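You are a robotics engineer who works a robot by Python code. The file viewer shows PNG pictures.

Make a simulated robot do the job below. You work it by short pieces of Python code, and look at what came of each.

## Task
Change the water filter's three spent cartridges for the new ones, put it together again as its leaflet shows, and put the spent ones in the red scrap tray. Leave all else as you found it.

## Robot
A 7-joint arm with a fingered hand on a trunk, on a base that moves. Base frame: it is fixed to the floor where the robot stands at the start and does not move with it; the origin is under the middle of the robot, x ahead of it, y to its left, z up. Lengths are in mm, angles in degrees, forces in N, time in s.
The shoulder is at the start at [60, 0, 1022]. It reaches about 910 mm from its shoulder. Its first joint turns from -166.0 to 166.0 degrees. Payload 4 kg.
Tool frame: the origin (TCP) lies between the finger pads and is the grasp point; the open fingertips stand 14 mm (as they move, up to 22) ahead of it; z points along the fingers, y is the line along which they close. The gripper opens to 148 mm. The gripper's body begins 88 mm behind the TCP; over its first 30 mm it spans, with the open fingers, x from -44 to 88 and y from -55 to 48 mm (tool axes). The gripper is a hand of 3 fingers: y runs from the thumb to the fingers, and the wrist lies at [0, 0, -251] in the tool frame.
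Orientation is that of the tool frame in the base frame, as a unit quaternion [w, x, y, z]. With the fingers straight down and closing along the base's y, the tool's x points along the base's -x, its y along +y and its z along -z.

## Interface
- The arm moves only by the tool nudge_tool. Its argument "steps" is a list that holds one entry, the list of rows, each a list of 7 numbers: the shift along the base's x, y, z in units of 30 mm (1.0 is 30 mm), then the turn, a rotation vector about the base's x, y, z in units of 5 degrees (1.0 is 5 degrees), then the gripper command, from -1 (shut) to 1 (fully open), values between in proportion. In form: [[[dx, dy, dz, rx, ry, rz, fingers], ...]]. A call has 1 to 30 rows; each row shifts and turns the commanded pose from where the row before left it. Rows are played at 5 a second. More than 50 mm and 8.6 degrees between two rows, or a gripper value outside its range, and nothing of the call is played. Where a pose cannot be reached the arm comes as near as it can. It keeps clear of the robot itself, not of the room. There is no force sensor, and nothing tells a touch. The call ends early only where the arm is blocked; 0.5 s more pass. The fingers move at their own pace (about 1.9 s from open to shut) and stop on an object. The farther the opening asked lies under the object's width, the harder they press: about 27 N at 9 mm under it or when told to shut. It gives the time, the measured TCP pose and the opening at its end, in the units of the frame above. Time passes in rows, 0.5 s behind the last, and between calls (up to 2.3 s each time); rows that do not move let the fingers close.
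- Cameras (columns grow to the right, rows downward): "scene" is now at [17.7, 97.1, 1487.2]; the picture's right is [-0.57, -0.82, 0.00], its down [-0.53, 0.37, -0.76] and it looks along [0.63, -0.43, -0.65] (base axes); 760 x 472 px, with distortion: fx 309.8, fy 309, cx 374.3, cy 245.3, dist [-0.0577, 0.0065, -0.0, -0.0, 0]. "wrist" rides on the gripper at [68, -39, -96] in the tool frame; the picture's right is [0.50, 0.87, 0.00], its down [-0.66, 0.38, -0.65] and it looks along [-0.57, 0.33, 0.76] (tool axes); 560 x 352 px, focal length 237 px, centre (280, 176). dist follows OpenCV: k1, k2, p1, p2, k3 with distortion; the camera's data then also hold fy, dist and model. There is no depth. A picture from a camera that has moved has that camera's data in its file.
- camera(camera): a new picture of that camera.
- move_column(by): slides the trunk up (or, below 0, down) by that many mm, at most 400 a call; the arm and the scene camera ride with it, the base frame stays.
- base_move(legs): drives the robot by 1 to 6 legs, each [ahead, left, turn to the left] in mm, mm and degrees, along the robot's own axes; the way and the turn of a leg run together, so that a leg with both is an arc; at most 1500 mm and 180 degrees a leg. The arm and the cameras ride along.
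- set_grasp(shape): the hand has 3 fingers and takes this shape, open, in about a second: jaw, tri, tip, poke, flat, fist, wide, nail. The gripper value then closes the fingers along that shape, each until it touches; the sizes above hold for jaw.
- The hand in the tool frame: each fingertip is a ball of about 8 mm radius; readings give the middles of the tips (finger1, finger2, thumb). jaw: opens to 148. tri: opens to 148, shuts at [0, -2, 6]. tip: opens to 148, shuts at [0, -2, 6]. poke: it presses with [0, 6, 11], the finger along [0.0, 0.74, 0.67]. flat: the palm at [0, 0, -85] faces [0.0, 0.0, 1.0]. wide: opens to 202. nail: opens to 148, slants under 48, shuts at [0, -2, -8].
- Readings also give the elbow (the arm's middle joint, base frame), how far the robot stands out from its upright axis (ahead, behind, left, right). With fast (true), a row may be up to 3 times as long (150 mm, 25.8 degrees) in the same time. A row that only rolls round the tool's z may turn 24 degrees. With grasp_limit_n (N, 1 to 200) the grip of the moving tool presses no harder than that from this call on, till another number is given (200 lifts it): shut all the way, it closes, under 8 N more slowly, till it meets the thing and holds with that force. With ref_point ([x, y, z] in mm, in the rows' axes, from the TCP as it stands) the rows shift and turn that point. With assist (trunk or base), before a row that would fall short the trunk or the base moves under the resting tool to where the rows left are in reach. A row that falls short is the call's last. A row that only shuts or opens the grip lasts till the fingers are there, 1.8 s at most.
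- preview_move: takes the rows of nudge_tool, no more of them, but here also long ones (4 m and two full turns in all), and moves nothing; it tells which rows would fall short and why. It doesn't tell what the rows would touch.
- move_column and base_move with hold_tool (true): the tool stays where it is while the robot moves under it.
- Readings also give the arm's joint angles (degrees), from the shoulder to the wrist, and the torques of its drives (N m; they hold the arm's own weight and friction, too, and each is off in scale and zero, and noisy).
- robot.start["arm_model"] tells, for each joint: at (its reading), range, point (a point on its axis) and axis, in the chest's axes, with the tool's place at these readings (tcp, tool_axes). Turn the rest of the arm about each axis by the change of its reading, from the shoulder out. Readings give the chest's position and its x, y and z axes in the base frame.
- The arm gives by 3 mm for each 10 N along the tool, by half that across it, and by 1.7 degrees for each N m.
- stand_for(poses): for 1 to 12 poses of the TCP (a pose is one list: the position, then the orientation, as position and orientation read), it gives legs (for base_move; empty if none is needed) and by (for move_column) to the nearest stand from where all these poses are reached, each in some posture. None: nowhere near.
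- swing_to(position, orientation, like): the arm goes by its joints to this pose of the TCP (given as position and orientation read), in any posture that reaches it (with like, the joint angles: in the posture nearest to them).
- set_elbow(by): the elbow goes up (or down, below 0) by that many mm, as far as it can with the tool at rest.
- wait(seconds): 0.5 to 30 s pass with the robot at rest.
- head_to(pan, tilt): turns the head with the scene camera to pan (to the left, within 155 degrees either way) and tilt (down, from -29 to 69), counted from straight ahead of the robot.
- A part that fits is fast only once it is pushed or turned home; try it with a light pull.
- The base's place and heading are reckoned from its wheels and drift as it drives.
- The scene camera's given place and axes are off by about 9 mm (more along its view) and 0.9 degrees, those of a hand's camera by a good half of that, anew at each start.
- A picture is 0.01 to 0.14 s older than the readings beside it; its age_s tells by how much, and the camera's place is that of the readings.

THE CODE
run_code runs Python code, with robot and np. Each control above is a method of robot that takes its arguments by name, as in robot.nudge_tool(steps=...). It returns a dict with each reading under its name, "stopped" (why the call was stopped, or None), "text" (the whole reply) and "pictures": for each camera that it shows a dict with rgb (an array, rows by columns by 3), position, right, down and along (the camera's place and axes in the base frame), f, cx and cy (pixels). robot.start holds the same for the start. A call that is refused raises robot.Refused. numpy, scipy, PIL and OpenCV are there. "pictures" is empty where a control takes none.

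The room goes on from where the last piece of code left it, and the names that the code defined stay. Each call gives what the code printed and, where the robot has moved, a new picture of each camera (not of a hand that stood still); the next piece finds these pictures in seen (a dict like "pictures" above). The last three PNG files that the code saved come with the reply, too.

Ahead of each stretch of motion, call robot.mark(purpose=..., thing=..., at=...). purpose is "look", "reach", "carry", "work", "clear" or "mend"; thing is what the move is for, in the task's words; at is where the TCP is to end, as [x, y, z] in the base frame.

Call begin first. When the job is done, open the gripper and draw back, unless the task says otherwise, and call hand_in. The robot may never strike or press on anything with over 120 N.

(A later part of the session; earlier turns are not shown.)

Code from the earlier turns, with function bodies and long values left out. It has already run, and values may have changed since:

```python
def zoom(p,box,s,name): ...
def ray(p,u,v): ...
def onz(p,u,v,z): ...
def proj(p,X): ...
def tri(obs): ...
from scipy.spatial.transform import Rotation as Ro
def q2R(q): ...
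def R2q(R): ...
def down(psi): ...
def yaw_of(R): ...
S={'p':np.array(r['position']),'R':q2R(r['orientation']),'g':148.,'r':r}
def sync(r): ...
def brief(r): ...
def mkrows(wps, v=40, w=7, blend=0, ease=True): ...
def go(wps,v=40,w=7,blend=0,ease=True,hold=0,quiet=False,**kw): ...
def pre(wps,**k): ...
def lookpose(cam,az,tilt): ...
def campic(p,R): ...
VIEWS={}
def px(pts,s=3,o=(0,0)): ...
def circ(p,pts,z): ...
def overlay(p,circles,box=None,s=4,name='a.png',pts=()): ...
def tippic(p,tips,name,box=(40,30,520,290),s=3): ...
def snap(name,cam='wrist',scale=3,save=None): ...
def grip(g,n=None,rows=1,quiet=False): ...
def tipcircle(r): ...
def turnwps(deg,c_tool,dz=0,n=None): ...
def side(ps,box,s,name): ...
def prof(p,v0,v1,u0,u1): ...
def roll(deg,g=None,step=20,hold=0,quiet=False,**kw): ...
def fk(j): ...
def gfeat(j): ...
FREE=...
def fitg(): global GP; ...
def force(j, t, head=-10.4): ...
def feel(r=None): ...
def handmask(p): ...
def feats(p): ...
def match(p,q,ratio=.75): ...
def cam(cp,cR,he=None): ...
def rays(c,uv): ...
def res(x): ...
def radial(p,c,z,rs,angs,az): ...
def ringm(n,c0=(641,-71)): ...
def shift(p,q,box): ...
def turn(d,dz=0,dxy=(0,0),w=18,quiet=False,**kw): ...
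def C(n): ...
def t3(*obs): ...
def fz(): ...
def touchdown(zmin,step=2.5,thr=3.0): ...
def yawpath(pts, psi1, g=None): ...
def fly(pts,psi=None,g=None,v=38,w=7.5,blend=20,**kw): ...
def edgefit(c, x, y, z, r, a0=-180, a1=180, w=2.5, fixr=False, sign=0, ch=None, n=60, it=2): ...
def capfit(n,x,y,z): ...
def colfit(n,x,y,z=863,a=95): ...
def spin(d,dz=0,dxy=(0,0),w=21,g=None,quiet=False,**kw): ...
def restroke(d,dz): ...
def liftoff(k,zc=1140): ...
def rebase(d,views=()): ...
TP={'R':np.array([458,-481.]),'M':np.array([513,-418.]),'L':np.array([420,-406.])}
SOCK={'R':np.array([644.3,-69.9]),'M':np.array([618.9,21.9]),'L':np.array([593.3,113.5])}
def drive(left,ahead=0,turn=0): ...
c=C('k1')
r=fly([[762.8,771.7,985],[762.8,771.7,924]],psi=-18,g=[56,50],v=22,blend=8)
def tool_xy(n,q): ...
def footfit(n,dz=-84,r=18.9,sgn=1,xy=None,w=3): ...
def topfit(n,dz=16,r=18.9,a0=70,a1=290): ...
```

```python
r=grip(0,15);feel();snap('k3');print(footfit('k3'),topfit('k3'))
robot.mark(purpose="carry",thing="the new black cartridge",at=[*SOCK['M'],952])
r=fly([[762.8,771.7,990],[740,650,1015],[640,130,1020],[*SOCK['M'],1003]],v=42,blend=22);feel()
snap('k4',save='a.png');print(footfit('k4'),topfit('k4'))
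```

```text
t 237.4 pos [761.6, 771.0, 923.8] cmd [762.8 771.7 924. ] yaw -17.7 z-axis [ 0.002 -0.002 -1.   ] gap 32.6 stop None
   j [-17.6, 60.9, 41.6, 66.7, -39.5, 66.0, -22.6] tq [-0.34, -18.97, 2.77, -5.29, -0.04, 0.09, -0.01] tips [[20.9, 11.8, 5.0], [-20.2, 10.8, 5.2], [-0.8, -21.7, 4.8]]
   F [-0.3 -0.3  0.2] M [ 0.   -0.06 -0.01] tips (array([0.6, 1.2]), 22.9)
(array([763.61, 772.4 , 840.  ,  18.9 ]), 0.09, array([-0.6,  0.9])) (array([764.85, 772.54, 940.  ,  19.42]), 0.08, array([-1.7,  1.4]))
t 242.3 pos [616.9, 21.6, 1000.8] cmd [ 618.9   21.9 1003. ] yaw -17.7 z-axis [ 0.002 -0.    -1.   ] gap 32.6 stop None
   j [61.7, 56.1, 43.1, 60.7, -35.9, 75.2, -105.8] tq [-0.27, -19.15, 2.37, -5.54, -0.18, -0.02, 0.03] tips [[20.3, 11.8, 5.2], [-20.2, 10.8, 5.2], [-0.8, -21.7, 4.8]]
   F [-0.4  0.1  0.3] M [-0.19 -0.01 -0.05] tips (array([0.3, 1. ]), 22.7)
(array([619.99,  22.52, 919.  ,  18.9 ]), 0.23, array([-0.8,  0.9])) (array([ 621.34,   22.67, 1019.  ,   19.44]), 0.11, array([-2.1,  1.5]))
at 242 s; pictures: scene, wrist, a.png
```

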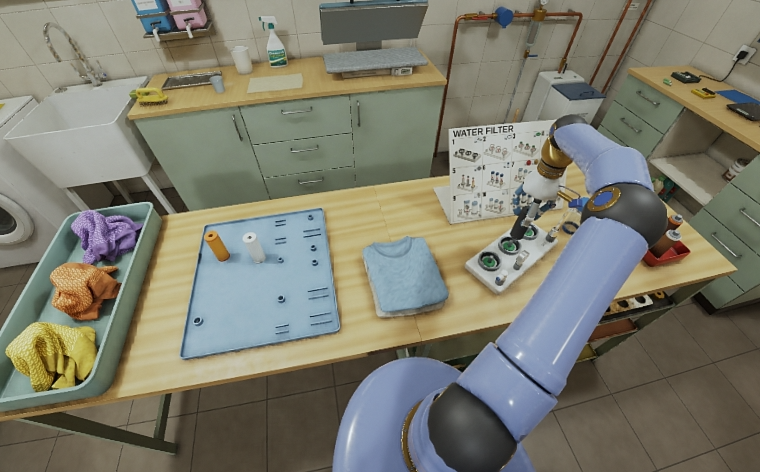

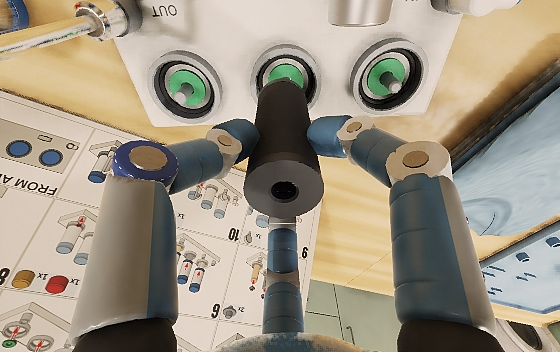

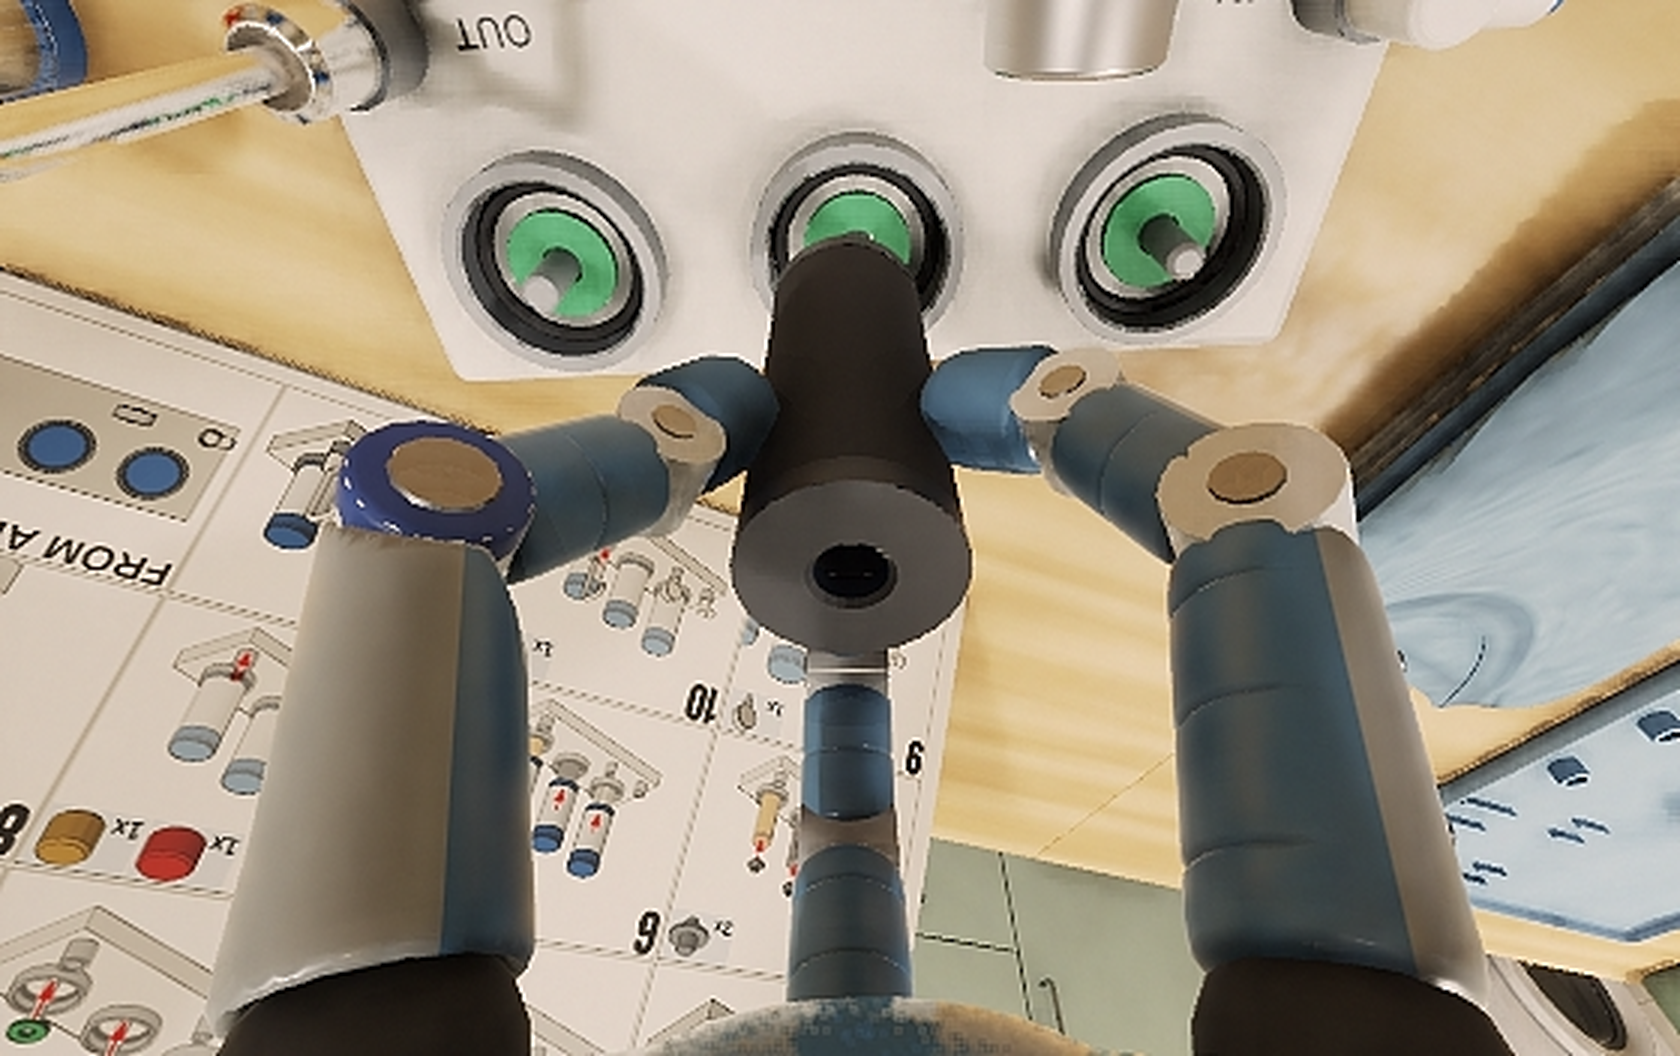

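```python
def rimfit(n,xy,z=879,a=180): 
    q,e=edgefit(C(n),*xy,z,28.3,-a,a,w=4.5,ch=[1,1,1],n=80,it=1);return edgefit(C(n),*q[:2],z,q[3],-a,a,w=2,ch=[1,1,1],n=80)
for z in (876,879,882):
    R_=rimfit('k4',SOCK['R']+[2,4],z);M_=rimfit('k4',SOCK['M']+[2,4],z,100);L_=rimfit('k4',SOCK['L']+[2,4],z)
    print(z,R_,M_,L_,'span',np.linalg.norm(R_[0][:2]-L_[0][:2]).round(1),'mid',((R_[0]+L_[0])/2)[:2])
print('outer',colfit('k4',621,26,868))
for n,k in (('d1','M'),('e1','L'),('c1','R'),('d3','M')): print(n,rimfit(n,SOCK[k],879,95),colfit(n,*SOCK[k],868),footfit(n))
c=C('k4')
for nm,uv in (('R',(541,293)),('L',(1186,262))): print(nm,[onz(c,*px([uv])[0],z).round(1) for z in (890,893,896)])
overlay(c,[(*R_[0][:3],R_[0][3]),(*M_[0][:3],M_[0][3]),(*L_[0][:3],L_[0][3]),(*footfit('k4')[0],(0,255,255))],box=(140,25,440,135),s=5.5)
```

```text
876 (array([647.59, -66.01, 876.  ,  27.91]), 0.12) (array([622.77,  27.5 , 876.  ,  28.21]), 0.23) (array([597.6 , 120.82, 876.  ,  28.15]), 0.28) span 193.4 mid [622.595  27.405]
879 (array([646.18, -65.08, 879.  ,  27.53]), 0.11) (array([621.8 ,  27.28, 879.  ,  27.95]), 0.25) (array([597.35, 119.83, 879.  ,  28.41]), 0.28) span 191.2 mid [621.765  27.375]
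882 (array([644.77, -64.17, 882.  ,  27.15]), 0.11) (array([620.88,  27.2 , 882.  ,  27.81]), 0.28) (array([596.6 , 118.27, 882.  ,  28.03]), 0.29) span 188.7 mid [620.685  27.05 ]
outer (array([622.53,  27.4 , 868.  ,  34.28]), 0.27)
d1 (array([620.16,  21.02, 879.  ,  28.41]), 0.14) (array([620.3 ,  21.06, 868.  ,  33.43]), 0.19) (array([620.6 ,  21.09, 868.  ,  18.9 ]), 0.08, array([-1.9, -0.2]))
e1 (array([594.79, 111.95, 879.  ,  29.01]), 0.29) (array([594.01, 111.8 , 868.  ,  33.9 ]), 0.2) (array([590.8 , 113.35, 868.  ,  18.9 ]), 0.24, array([ 2.3, -0.9]))
c1 (array([643.71, -71.08, 879.  ,  28.66]), 0.22) (array([643.92, -70.8 , 868.  ,  34.01]), 0.28) (array([643.84, -71.3 , 868.  ,  18.9 ]), 0.12, array([ 0. , -1.5]))
d3 (array([618.6 ,  18.62, 879.  ,  28.01]), 0.27) (array([618.8 ,  19.1 , 868.  ,  33.68]), 0.24) (array([619.64,  21.5 , 911.  ,  18.9 ]), 0.12, array([-0.8, -0.2]))
R [array([647.3, -65.8, 890. ]), array([645.8, -64.8, 893. ]), array([644.3, -63.8, 896. ])]
L [array([597.7, 121.5, 890. ]), array([596.9, 119.8, 893. ]), array([596.1, 118.1, 896. ])]
at 242 s; pictures: a.png
```

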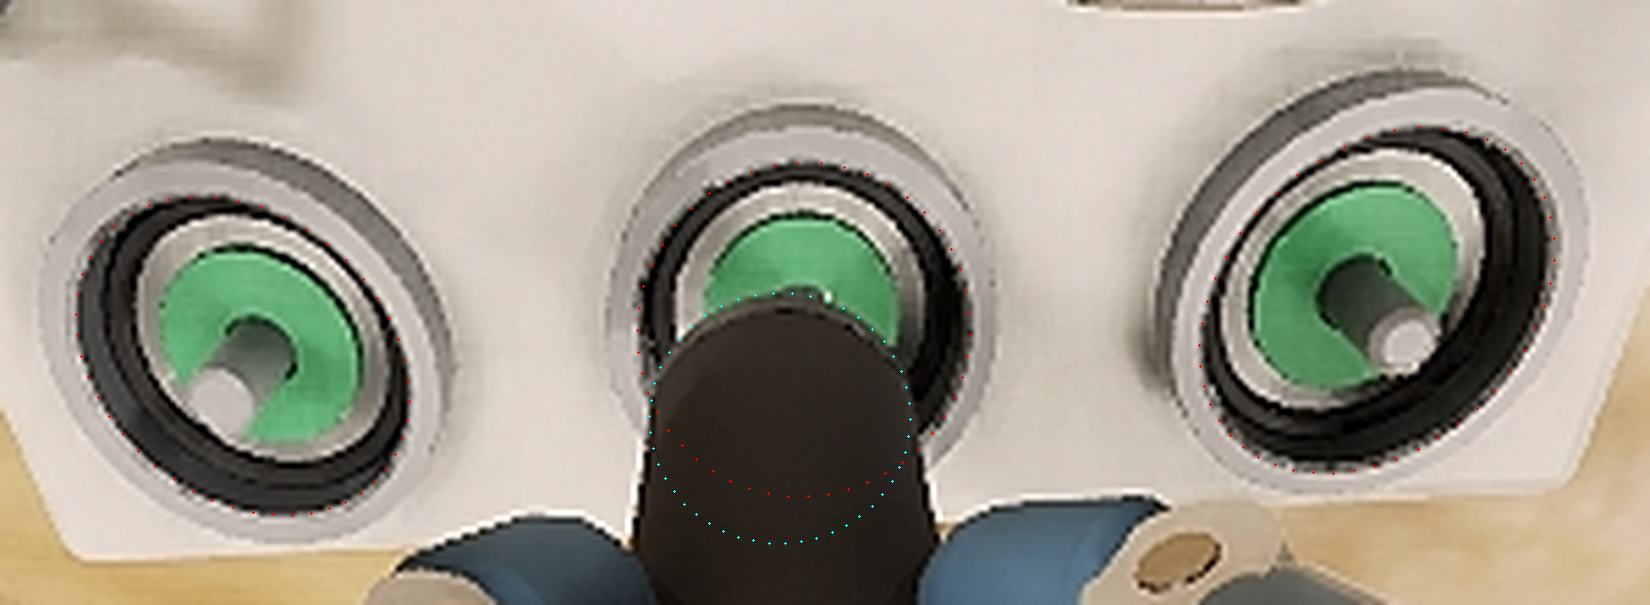

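```python
robot.mark(purpose="carry",thing="the new black cartridge",at=[620.5,26.7,952])
r=go([([620.5,26.7,983],None,None)],v=8);f0,m=feel();snap('k5')
s_=rimfit('k5',(621.6,27.3),879.5,100);o_=colfit('k5',621.6,27.3,868.5);ft=footfit('k5');print(s_,o_,ft)
e=(s_[0][:2]+o_[0][:2])/2-ft[0][:2];print('error',e)
if np.linalg.norm(e)<2:
    r=go([(S['p']+[*e,-4],None,None),(S['p']+[*e,-11],None,None)],v=3,ease=False);f,m=feel()
    if f[2]>f0[2]-3:
        r=go([([*S['p'][:2],957],None,None)],v=5,ease=False);f,m=feel()
        print(touchdown(948,step=2,thr=2))
snap('k6');side([VIEWS['d2'],VIEWS['k5'],VIEWS['k6']],(215,40,350,240),4,'a.png')
```

```text
t 243.6 pos [620.0, 25.6, 982.8] cmd [620.5  26.7 983. ] yaw -17.7 z-axis [ 0.002 -0.    -1.   ] gap 32.6 stop None
   j [61.4, 56.8, 42.5, 62.7, -36.3, 72.7, -104.6] tq [0.15, -19.16, 2.56, -5.39, -0.07, -0.05, 0.01] tips [[20.3, 11.8, 5.2], [-20.2, 10.8, 5.2], [-0.8, -21.7, 4.8]]
   F [-0.8  0.2  0.4] M [-0.13 -0.2  -0.03] tips (array([0.3, 1. ]), 22.7)
(array([619.9 ,  26.98, 879.5 ,  28.42]), 0.29) (array([619.54,  27.26, 868.5 ,  33.72]), 0.27) (array([621.61,  27.52, 899.  ,  18.9 ]), 0.08, array([-0.8,  1.1]))
error [-1.89 -0.4 ]
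t 244.6 pos [618.4, 25.3, 972.0] cmd [618.6  26.3 972. ] yaw -17.7 z-axis [ 0.002 -0.    -1.   ] gap 32.6 stop None
   j [61.7, 57.3, 42.1, 63.8, -36.6, 71.2, -104.5] tq [0.17, -19.17, 2.54, -5.3, -0.15, 0.01, -0.02] tips [[20.3, 11.8, 5.2], [-20.2, 10.8, 5.2], [-0.8, -21.7, 4.8]]
   F [-1.   0.3  0.4] M [-0.17 -0.16  0.  ] tips (array([0.3, 1. ]), 22.7)
t 245.5 pos [617.4, 24.5, 957.1] cmd [618.6  26.3 957. ] yaw -17.7 z-axis [ 0.002 -0.    -1.   ] gap 32.9 stop None
   j [61.6, 58.4, 41.5, 64.4, -37.0, 69.6, -104.2] tq [-0.21, -19.29, 2.52, -5.21, -0.15, -0.02, 0.04] tips [[20.4, 12.9, 5.8], [-19.8, 10.5, 5.1], [-0.8, -21.7, 4.8]]
   F [-0.5  0.5  0.2] M [-0.25 -0.06 -0.06] tips (array([0.9, 1. ]), 22.8)
  z 955.0 [618.0, 24.8, 955.6] [-0.3  0.2 -0.2]
  z 953.0 [618.2, 25.6, 952.0] [-0.1 -0.1 -0.4]
  z 951.0 [617.9, 25.5, 952.2] [-0.2 -0.1  0.1]
  z 949.0 [619.2, 25.3, 950.7] [-0.5  0.1 -2.3]
True
at 247 s; pictures: scene, wrist, a.png
```

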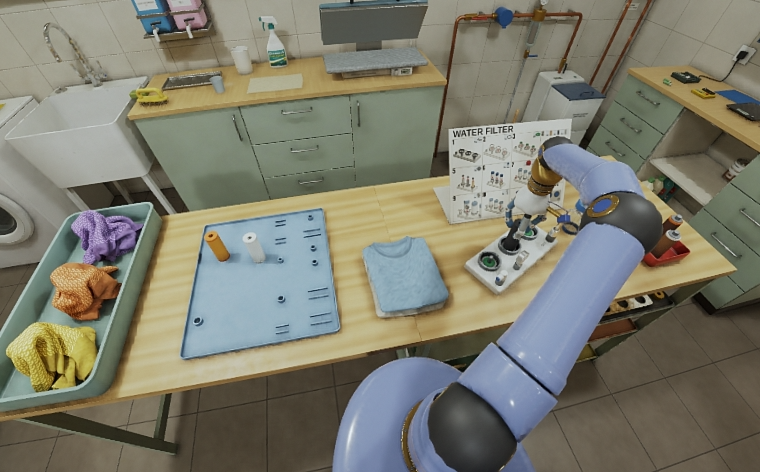

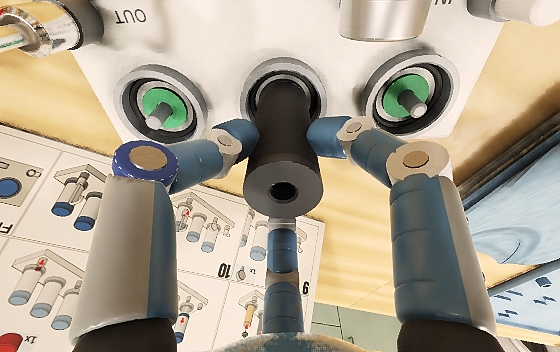

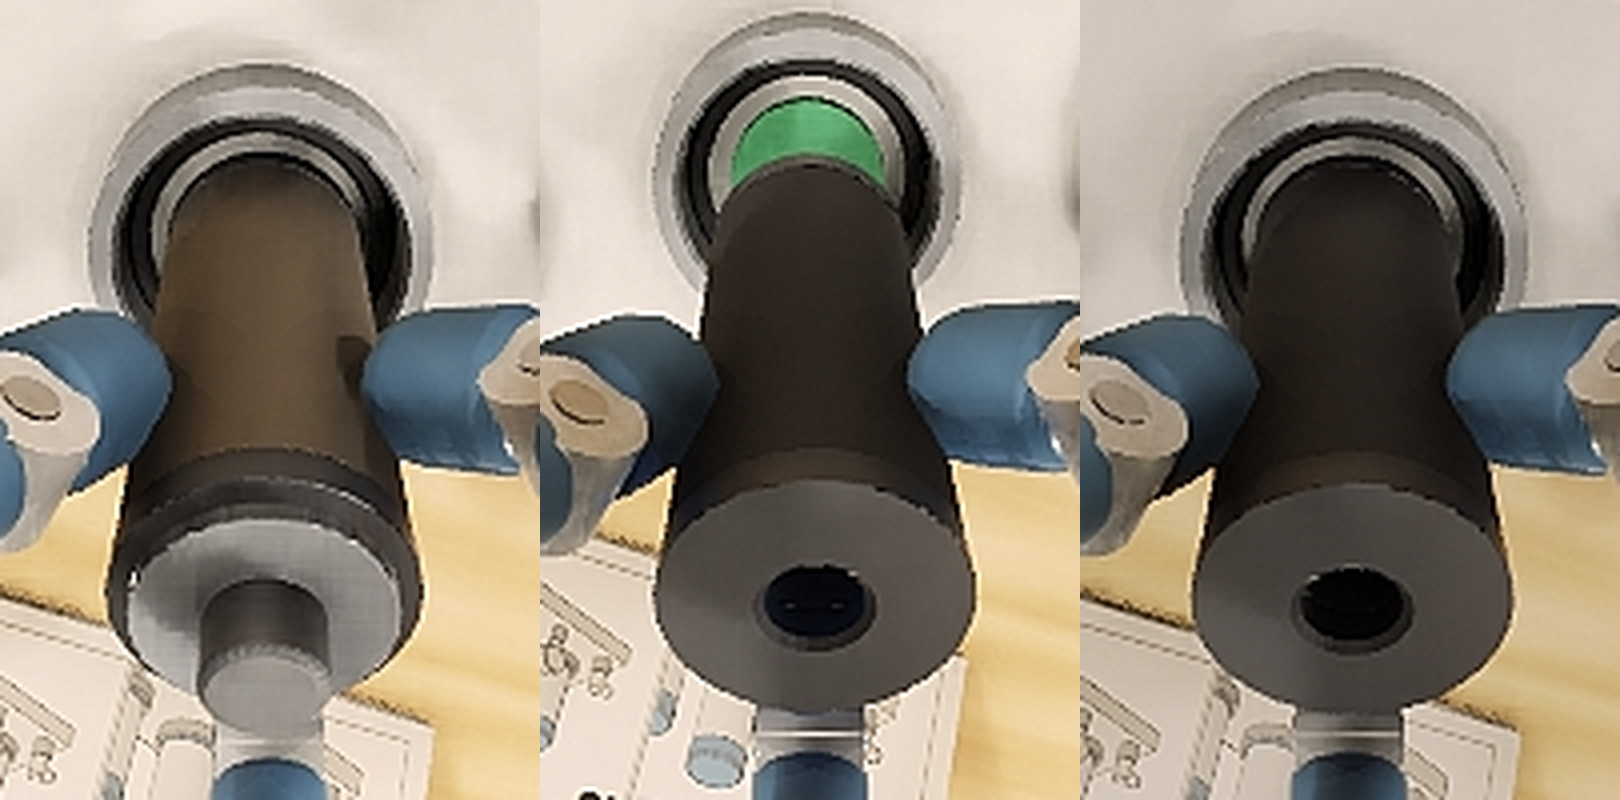

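```python
robot.mark(purpose="clear",thing="the new black cartridge",at=[618.6,26.3,1000])
r=grip(54,quiet=True);snap('k7');print(topfit('k7',dz=18),footfit('k7'))
robot.mark(purpose="reach",thing="the new white cartridge",at=[892,738,924])
r=fly([[618.6,26.3,1000],[650,140,1020],[800,450,1015],[856.6,581.8,1000]],psi=-18,g=[54,58,60,60],v=42,blend=18)
def drive(left,ahead=0,turn=0):
    h0=S['r']['robot x, y, heading'][2];m0=q2R(S['r']['orientation']);R_=S['R']
    r=robot.base_move(legs=[[ahead,left,turn]])
    if r['stopped']: print(r['text'])
    sync(r);d=((r['robot x, y, heading'][2]-h0)+(yaw_of(S['R'])-yaw_of(m0)+180)%360-180)/2
    S['R']=Ro.from_euler('z',d,degrees=True)*R_;S['psi']+=d
    brief(r);print('   base',r['robot x, y, heading'],r['stands out']);return r
r=drive(160,8)
snap('w1',save='a.png')
```

```text
(array([620.7 ,  27.36, 967.  ,  19.37]), 0.12, array([-1.7,  1.7])) (array([618.53,  25.13, 865.  ,  18.9 ]), 0.54, array([-0.3, -1.1]))
t 252.8 pos [855.6, 578.6, 1002.5] cmd [ 856.6  581.8 1000. ] yaw -17.7 z-axis [ 0.002 -0.002 -1.   ] gap 59.8 stop None
   j [-2.0, 60.4, 41.8, 50.4, -36.2, 79.5, -48.7] tq [-0.03, -19.52, 2.31, -5.27, -0.07, 0.03, 0.03] tips [[32.6, 18.8, 6.1], [-32.1, 17.7, 5.5], [-1.1, -37.7, 5.8]]
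t 254.8 pos [891.2, 734.3, 1002.7] cmd [ 891.2  734.3 1002.7] yaw -17.6 z-axis [ 0.002 -0.    -1.   ] gap 59.8 stop None
   j [-1.8, 60.2, 41.8, 50.8, -36.1, 79.2, -48.7] tq [-0.28, -19.37, 2.24, -5.32, -0.05, 0.05, -0.02] tips [[32.6, 18.8, 6.1], [-32.1, 17.7, 5.5], [-1.1, -37.7, 5.8]]
   base [222.3, 651.3, -9.6] [717.0, 352.0, 323.0, 305.0]
at 255 s; pictures: scene, wrist, a.png
```

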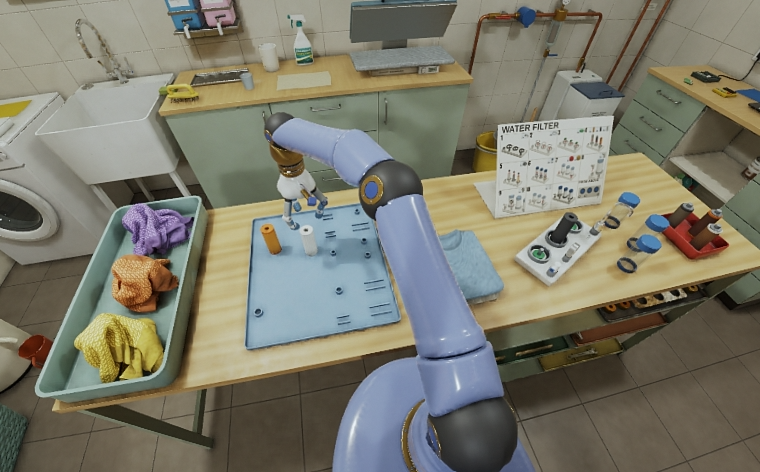

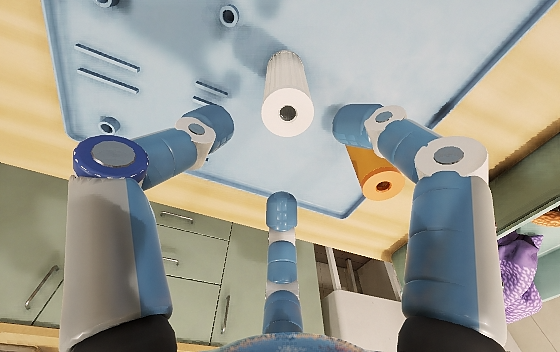

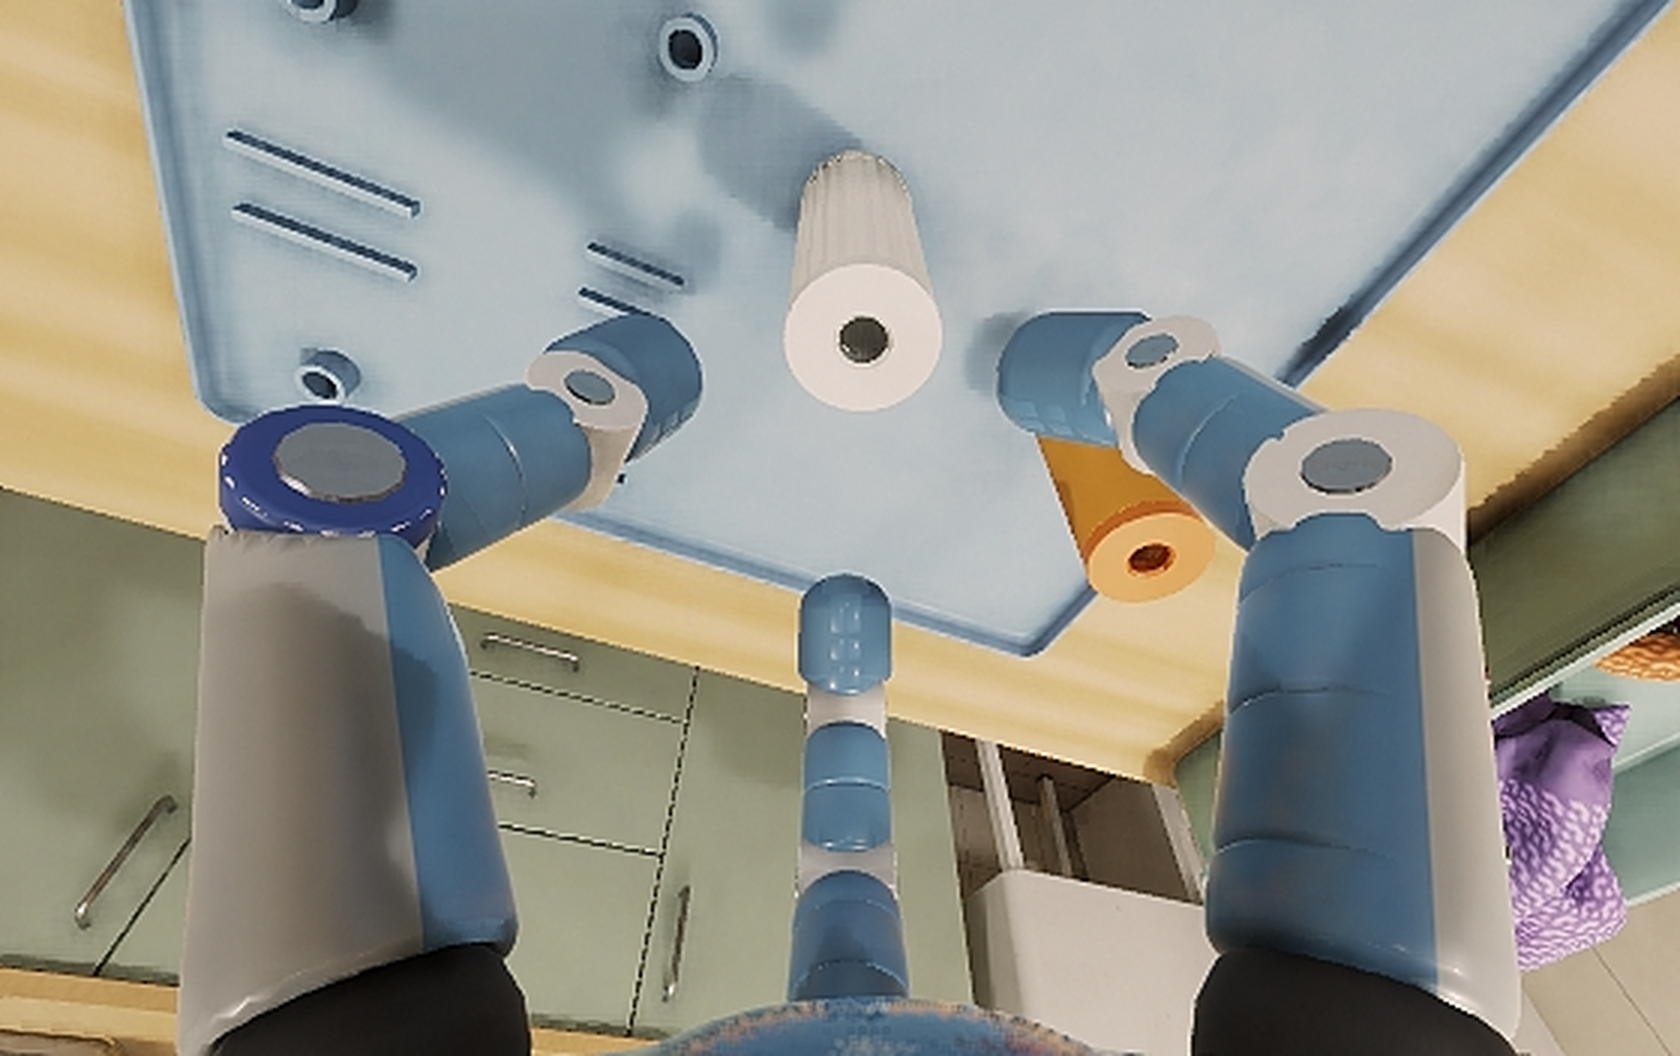

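```python
c=C('w1')
wt=px([(785,338),(942,335),(863,263),(864,411),(808,286),(918,284),(809,390),(920,388)])
for z in (937,940,943): print(z,circ(c,wt,z),onz(c,*px([(1150,558)])[0],z).round(1))
q=circ(c,wt,941)[0];WH=q[:2]
r=fly([[*WH,980],[*WH,924]],psi=-18,g=[56,50],v=20,blend=8);feel()
snap('w2');print('foot',footfit('w2'),'top',topfit('w2',17))
side([VIEWS['k2'],VIEWS['w2']],(215,40,350,240),5,'a.png')
```

```text
937 (array([892.4, 739.5,  19.5]), np.float64(0.3)) [944.9 845.5 937. ]
940 (array([891. , 739. ,  19.2]), np.float64(0.3)) [942.5 843.1 940. ]
943 (array([889.6, 738.6,  18.8]), np.float64(0.2)) [940.1 840.7 943. ]
t 256.4 pos [892.8, 741.6, 923.4] cmd [890.5 738.9 924. ] yaw -17.6 z-axis [ 0.002 -0.002 -1.   ] gap 50.7 stop None
   j [-2.4, 65.5, 39.1, 54.5, -37.6, 70.5, -46.8] tq [0.03, -20.12, 2.17, -5.11, -0.11, -0.01, 0.04] tips [[29.1, 17.1, 6.5], [-29.2, 17.2, 5.8], [-0.8, -32.3, 6.4]]
   F [-0.7 -0.5 -0.1] M [ 0.02 -0.22 -0.06] tips (array([-0.1,  1. ]), 33.3)
foot (array([890.61, 738.71, 840.  ,  18.9 ]), 0.51, array([-0.2, -0.1])) top (array([889.34, 737.7 , 941.  ,  19.07]), 0.09, array([ 0.7, -1.5]))
at 256 s; pictures: scene, wrist, a.png
```

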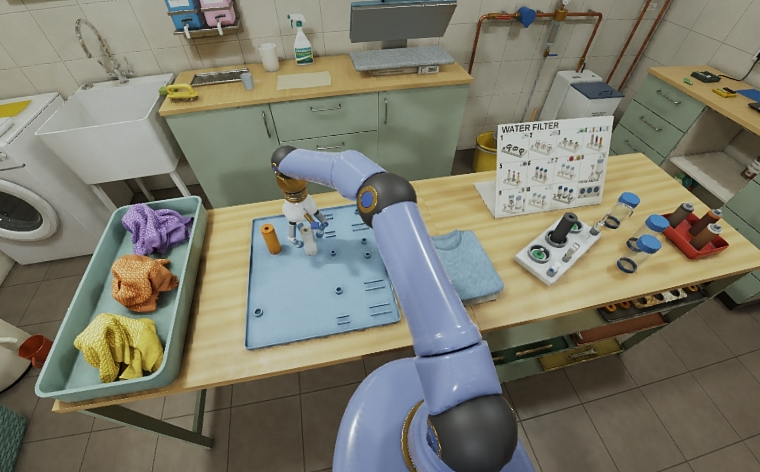

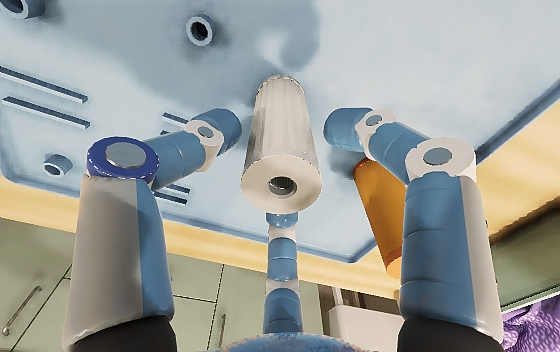

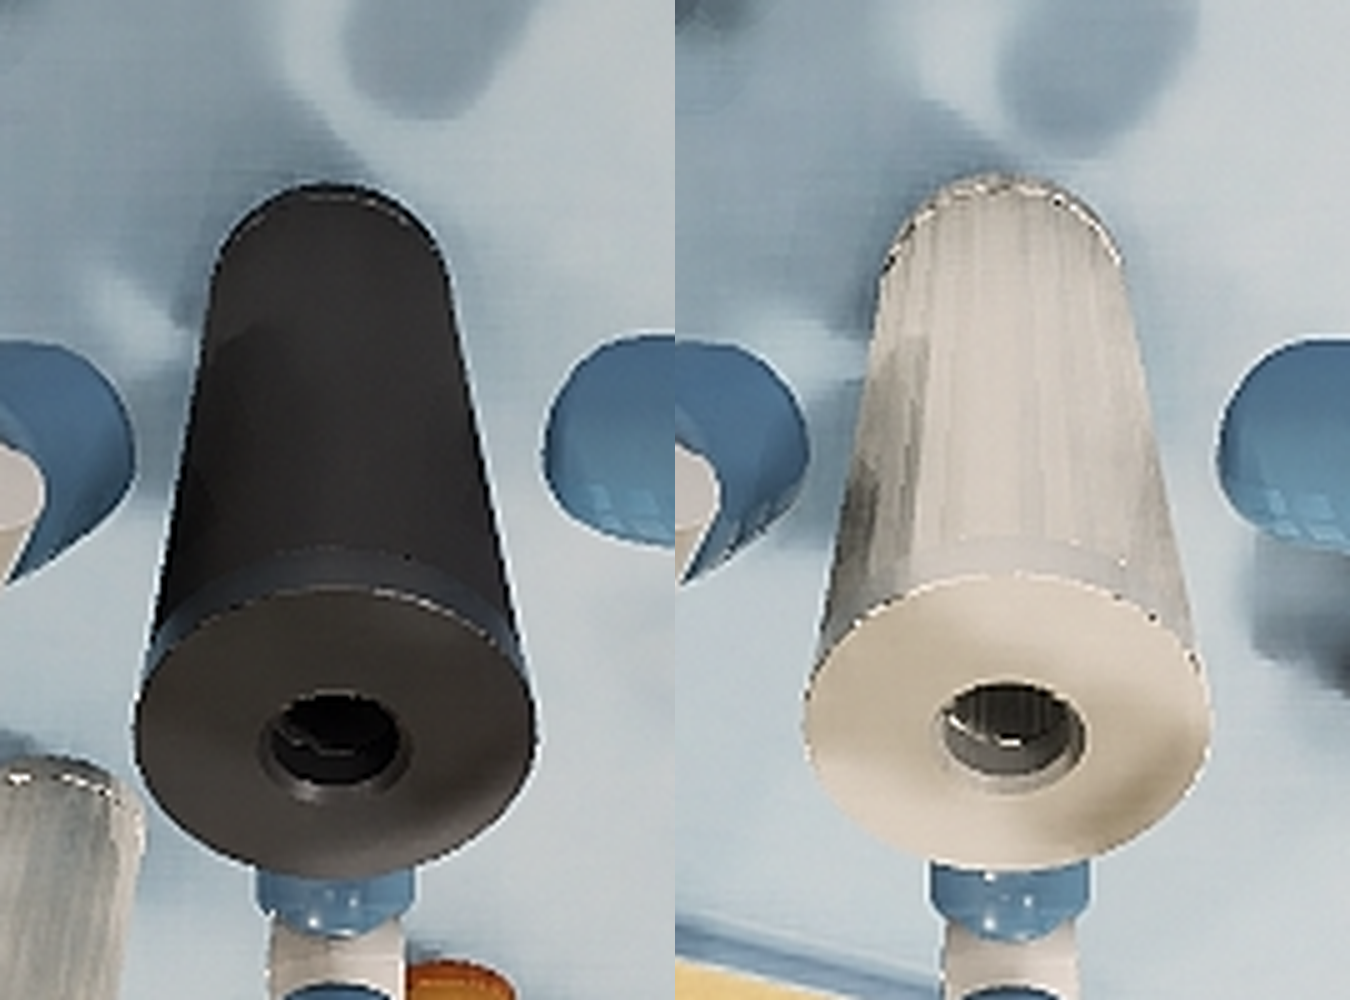

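```python
r=grip(0,15);feel();snap('w3');print(footfit('w3'),topfit('w3',17))
robot.mark(purpose="carry",thing="the new white cartridge",at=[595,119,952])
r=fly([[*WH,985],[830,620,1008],[630,190,1012],[595,120,992]],v=42,blend=20);feel()
snap('w4');print(footfit('w4'),topfit('w4',17),rimfit('w4',(596,120),879.5,100),colfit('w4',596,120,868.5))
overlay(C('w4'),[(*rimfit('w4',(596,120),879.5,100)[0],),(*footfit('w4')[0],(0,0,255))],box=(130,20,360,220),s=6)
```

```text
t 257.6 pos [892.9, 741.6, 923.4] cmd [890.5 738.9 924. ] yaw -17.6 z-axis [ 0.002 -0.    -1.   ] gap 32.8 stop None
   j [-2.4, 65.5, 39.1, 54.5, -37.5, 70.5, -46.8] tq [-0.37, -19.45, 2.3, -5.27, -0.06, 0.04, 0.01] tips [[21.9, 13.6, 5.1], [-20.1, 11.8, 6.0], [0.4, -22.9, 6.1]]
   F [-0.2 -0.  -0.6] M [-0.05 -0.06 -0.03] tips (array([1.4, 1.1]), 24.0)
(array([892.01, 741.42, 840.  ,  18.9 ]), 0.39, array([-0.7,  2.9])) (array([892.62, 739.19, 941.  ,  17.54]), 0.41, array([-1.9,  0.9]))
t 262.7 pos [594.4, 121.4, 989.2] cmd [595. 120. 992.] yaw -17.6 z-axis [ 0.002 -0.002 -1.   ] gap 33.0 stop None
   j [66.2, 58.3, 39.2, 56.0, -33.9, 75.3, -115.6] tq [-0.37, -19.57, 2.16, -5.46, -0.08, 0.01, 0.02] tips [[20.5, 12.0, 5.0], [-19.7, 11.5, 4.6], [-0.2, -22.3, 5.7]]
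   F [-0.3  0.5  0.2] M [-0.18 -0.02 -0.04] tips (array([0.5, 0.7]), 23.0)
(array([596.45, 121.94, 908.  ,  18.9 ]), 0.1, array([-0.8,  2.3])) (array([ 596.72,  121.76, 1009.  ,   19.32]), 0.07, array([-1.1,  2.2])) (array([594.79, 117.93, 879.5 ,  27.43]), 0.2) (array([595.5 , 118.  , 868.5 ,  33.68]), 0.24)
at 263 s; pictures: scene, wrist, a.png
```

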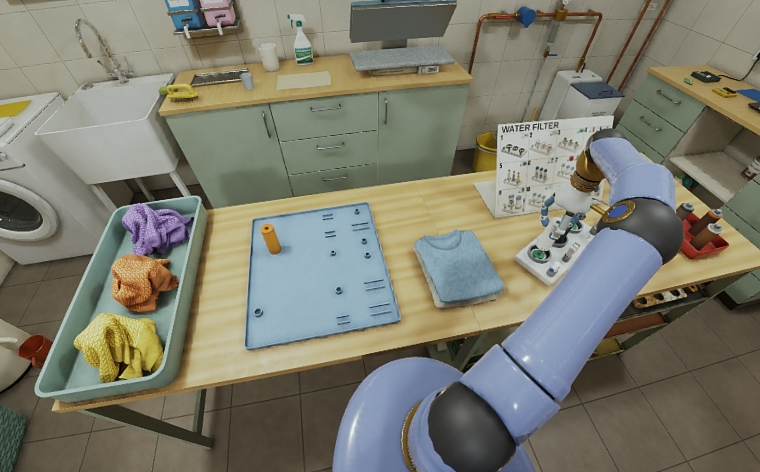

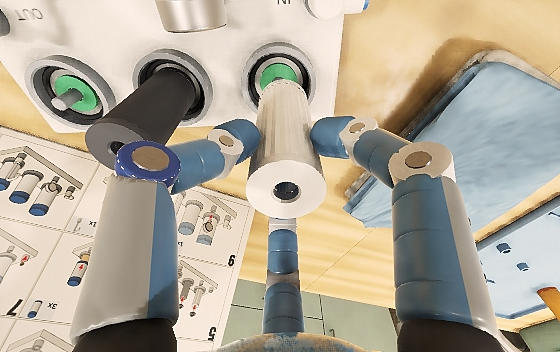

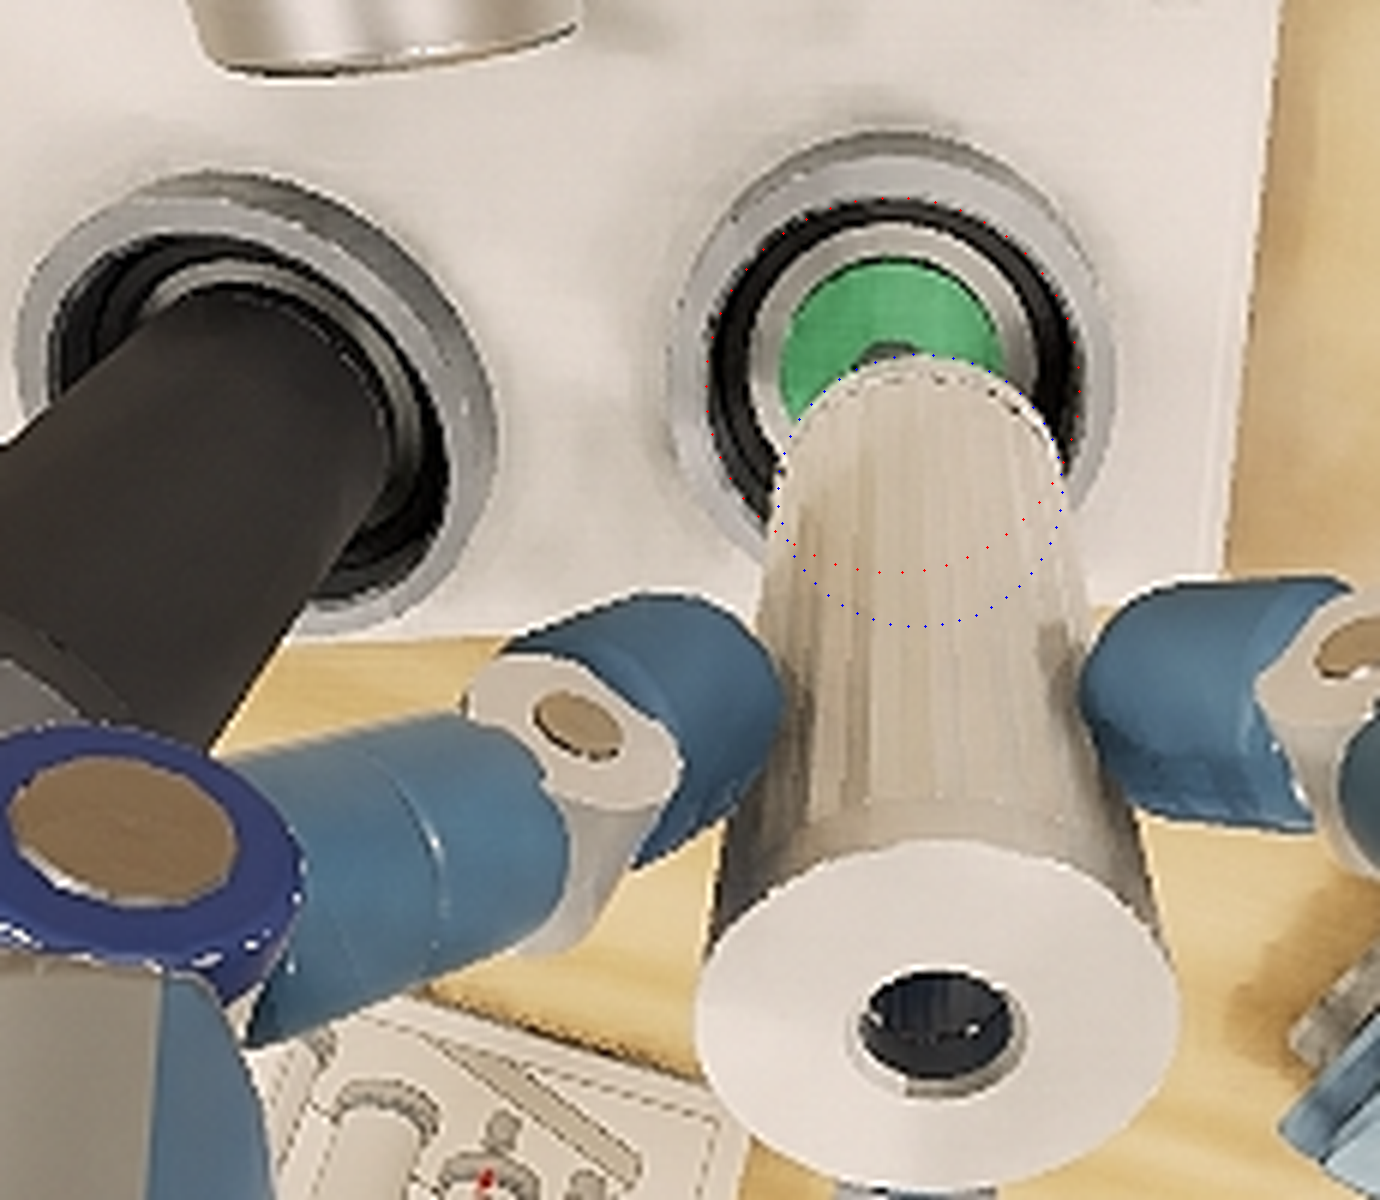

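```python
def insert_cart(tag,sock,e0):
    r=go([([*(S['p'][:2]+e0),983],None,None)],v=5);f0,m=feel();snap(tag+'a')
    s_=rimfit(tag+'a',sock,879.5,100);o_=colfit(tag+'a',*sock,868.5);ft=footfit(tag+'a');print(s_,o_,ft)
    e=(s_[0][:2]+o_[0][:2])/2-ft[0][:2];print('error',e)
    assert np.linalg.norm(e)<2.5
    r=go([(S['p']+[*e,-4],None,None),(S['p']+[*e,-11],None,None)],v=3,ease=False);f,m=feel()
    assert f[2]>f0[2]-3
    r=go([([*S['p'][:2],952],None,None)],v=5,ease=False);f,m=feel()
    if f[2]>f0[2]-2: print(touchdown(946,step=2,thr=2))
    snap(tag+'b');side([VIEWS['k6'],VIEWS[tag+'a'],VIEWS[tag+'b']],(215,40,350,240),4,'a.png')
robot.mark(purpose="carry",thing="the new white cartridge",at=[593.7,116.1,951])
insert_cart('w5',(595.1,118),np.array([-1.3,-3.9]))
```

```text
t 263.5 pos [594.8, 117.8, 982.0] cmd [593.7 116.1 983. ] yaw -17.6 z-axis [ 0.002 -0.    -1.   ] gap 33.0 stop None
   j [66.2, 59.4, 38.9, 55.4, -34.1, 74.8, -116.0] tq [-0.32, -19.83, 2.25, -5.43, -0.09, -0.05, 0.02] tips [[20.5, 12.0, 5.0], [-19.7, 11.5, 4.6], [-0.2, -22.3, 5.7]]
   F [-0.3  0.5  0.3] M [-0.21 -0.03 -0.04] tips (array([0.5, 0.7]), 23.0)
(array([595.7 , 117.93, 879.5 ,  28.31]), 0.29) (array([595.88, 117.39, 868.5 ,  33.82]), 0.19) (array([595.18, 117.98, 899.  ,  18.9 ]), 0.09, array([-0.8,  2.2]))
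error [ 0.61 -0.32]
t 264.5 pos [595.6, 117.3, 971.3] cmd [594.3 115.8 972. ] yaw -17.6 z-axis [ 0.002 -0.002 -1.   ] gap 33.0 stop None
   j [66.0, 60.0, 38.5, 55.8, -34.3, 73.7, -115.7] tq [-0.6, -19.46, 2.27, -5.61, -0.06, -0.05, 0.02] tips [[20.5, 12.0, 5.0], [-19.7, 11.5, 4.6], [-0.2, -22.3, 5.7]]
   F [0.2 0.1 0. ] M [-0.12  0.05 -0.04] tips (array([0.5, 0.7]), 23.0)
t 265.6 pos [595.0, 117.8, 951.6] cmd [594.3 115.8 952. ] yaw -17.6 z-axis [ 0.002 -0.    -1.   ] gap 33.0 stop None
   j [66.8, 62.2, 40.3, 56.7, -37.0, 72.1, -114.4] tq [-0.56, -20.08, 2.39, -5.26, -0.05, -0.13, 0.03] tips [[20.5, 12.0, 5.0], [-19.7, 11.5, 4.6], [-0.7, -22.0, 5.5]]
   F [0.1 0.4 0.2] M [-0.23 -0.03 -0.05] tips (array([0.5, 0.8]), 22.9)
  z 950.0 [596.1, 117.9, 949.4] [ 0.1  0.3 -2.7]
True
at 266 s; pictures: scene, wrist, a.png
```

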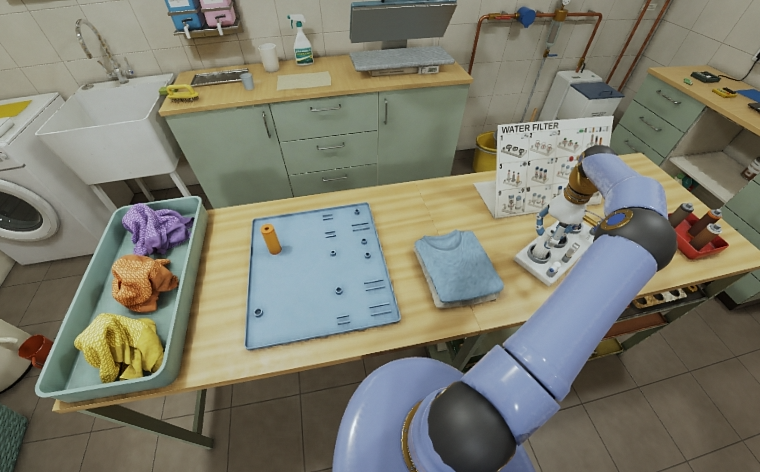

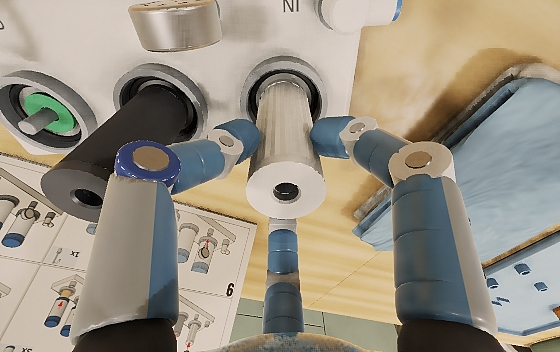

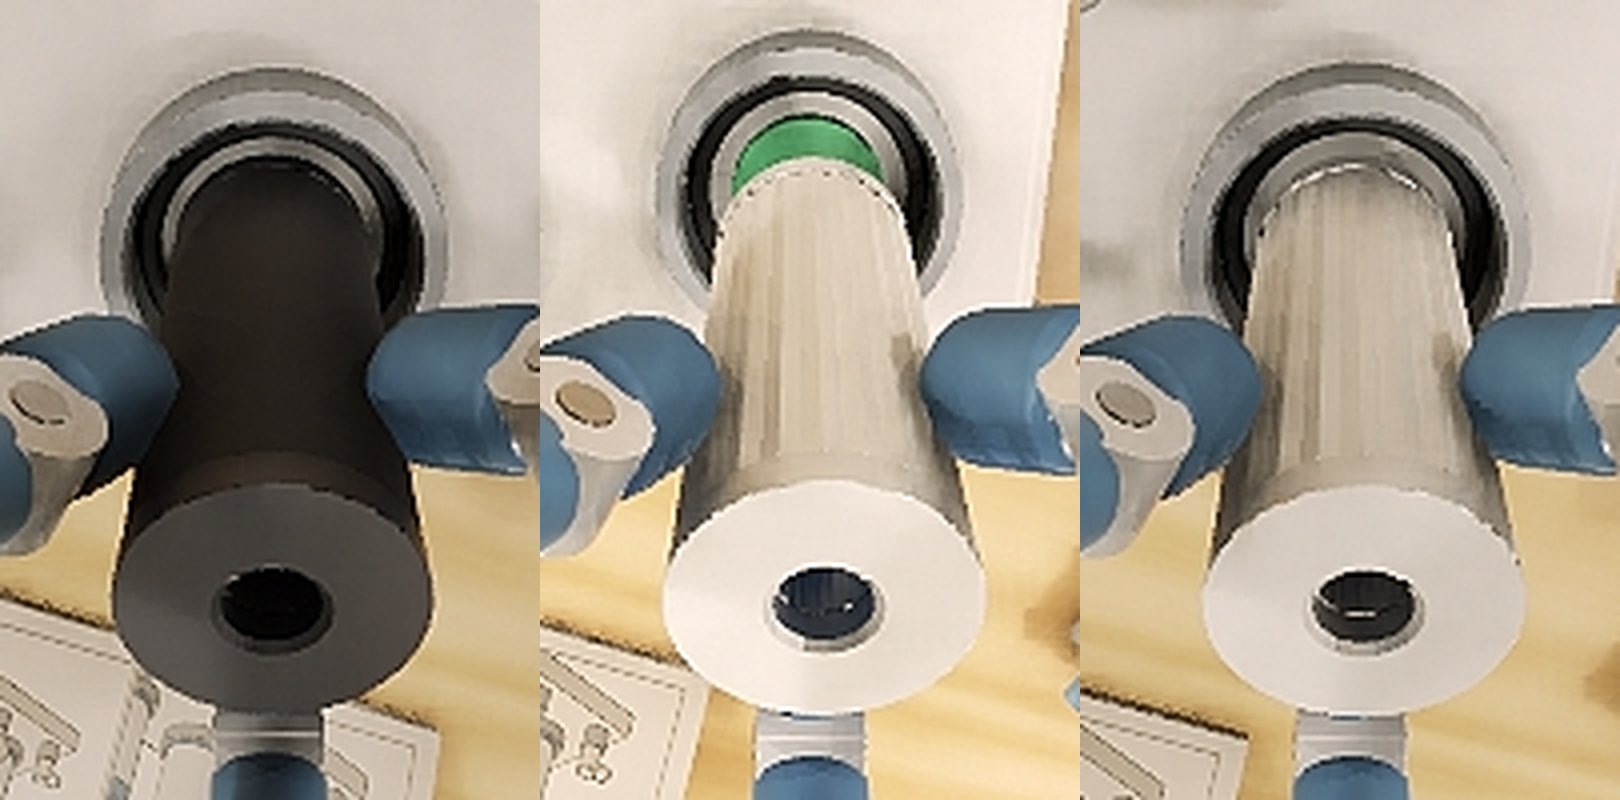

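```python
robot.mark(purpose="clear",thing="the new white cartridge",at=[594.3,115.8,1000])
r=grip(54,quiet=True);snap('w7')
robot.mark(purpose="reach",thing="the new orange cartridge",at=[942,843,924])
r=fly([[594.3,115.8,1000],[650,215,1012],[899.2,617,1000]],psi=-18,g=[54,58,60],v=42,blend=18)
r=drive(230,5)
snap('o1',save='a.png')
```

```text
t 271.5 pos [900.3, 620.1, 999.0] cmd [ 899.2  617.  1000. ] yaw -17.6 z-axis [-0.    -0.002 -1.   ] gap 59.5 stop None
   j [7.6, 60.5, 39.3, 49.3, -34.2, 79.2, -60.5] tq [0.29, -19.84, 2.08, -5.28, -0.1, 0.03, 0.04] tips [[31.8, 18.4, 5.9], [-32.3, 18.9, 5.4], [-0.3, -38.3, 5.9]]
t 273.6 pos [943.4, 841.0, 1001.3] cmd [ 943.4  841.  1001.3] yaw -17.9 z-axis [-0.    -0.002 -1.   ] gap 59.5 stop None
   j [7.6, 60.4, 39.3, 49.5, -34.2, 79.0, -60.5] tq [-0.13, -19.48, 2.0, -5.45, -0.1, 0.06, 0.01] tips [[31.8, 18.4, 5.9], [-32.3, 18.9, 5.4], [-0.3, -38.3, 5.9]]
   base [265.7, 876.5, -9.9] [747.0, 352.0, 324.0, 291.0]
at 274 s; pictures: scene, wrist, a.png
```

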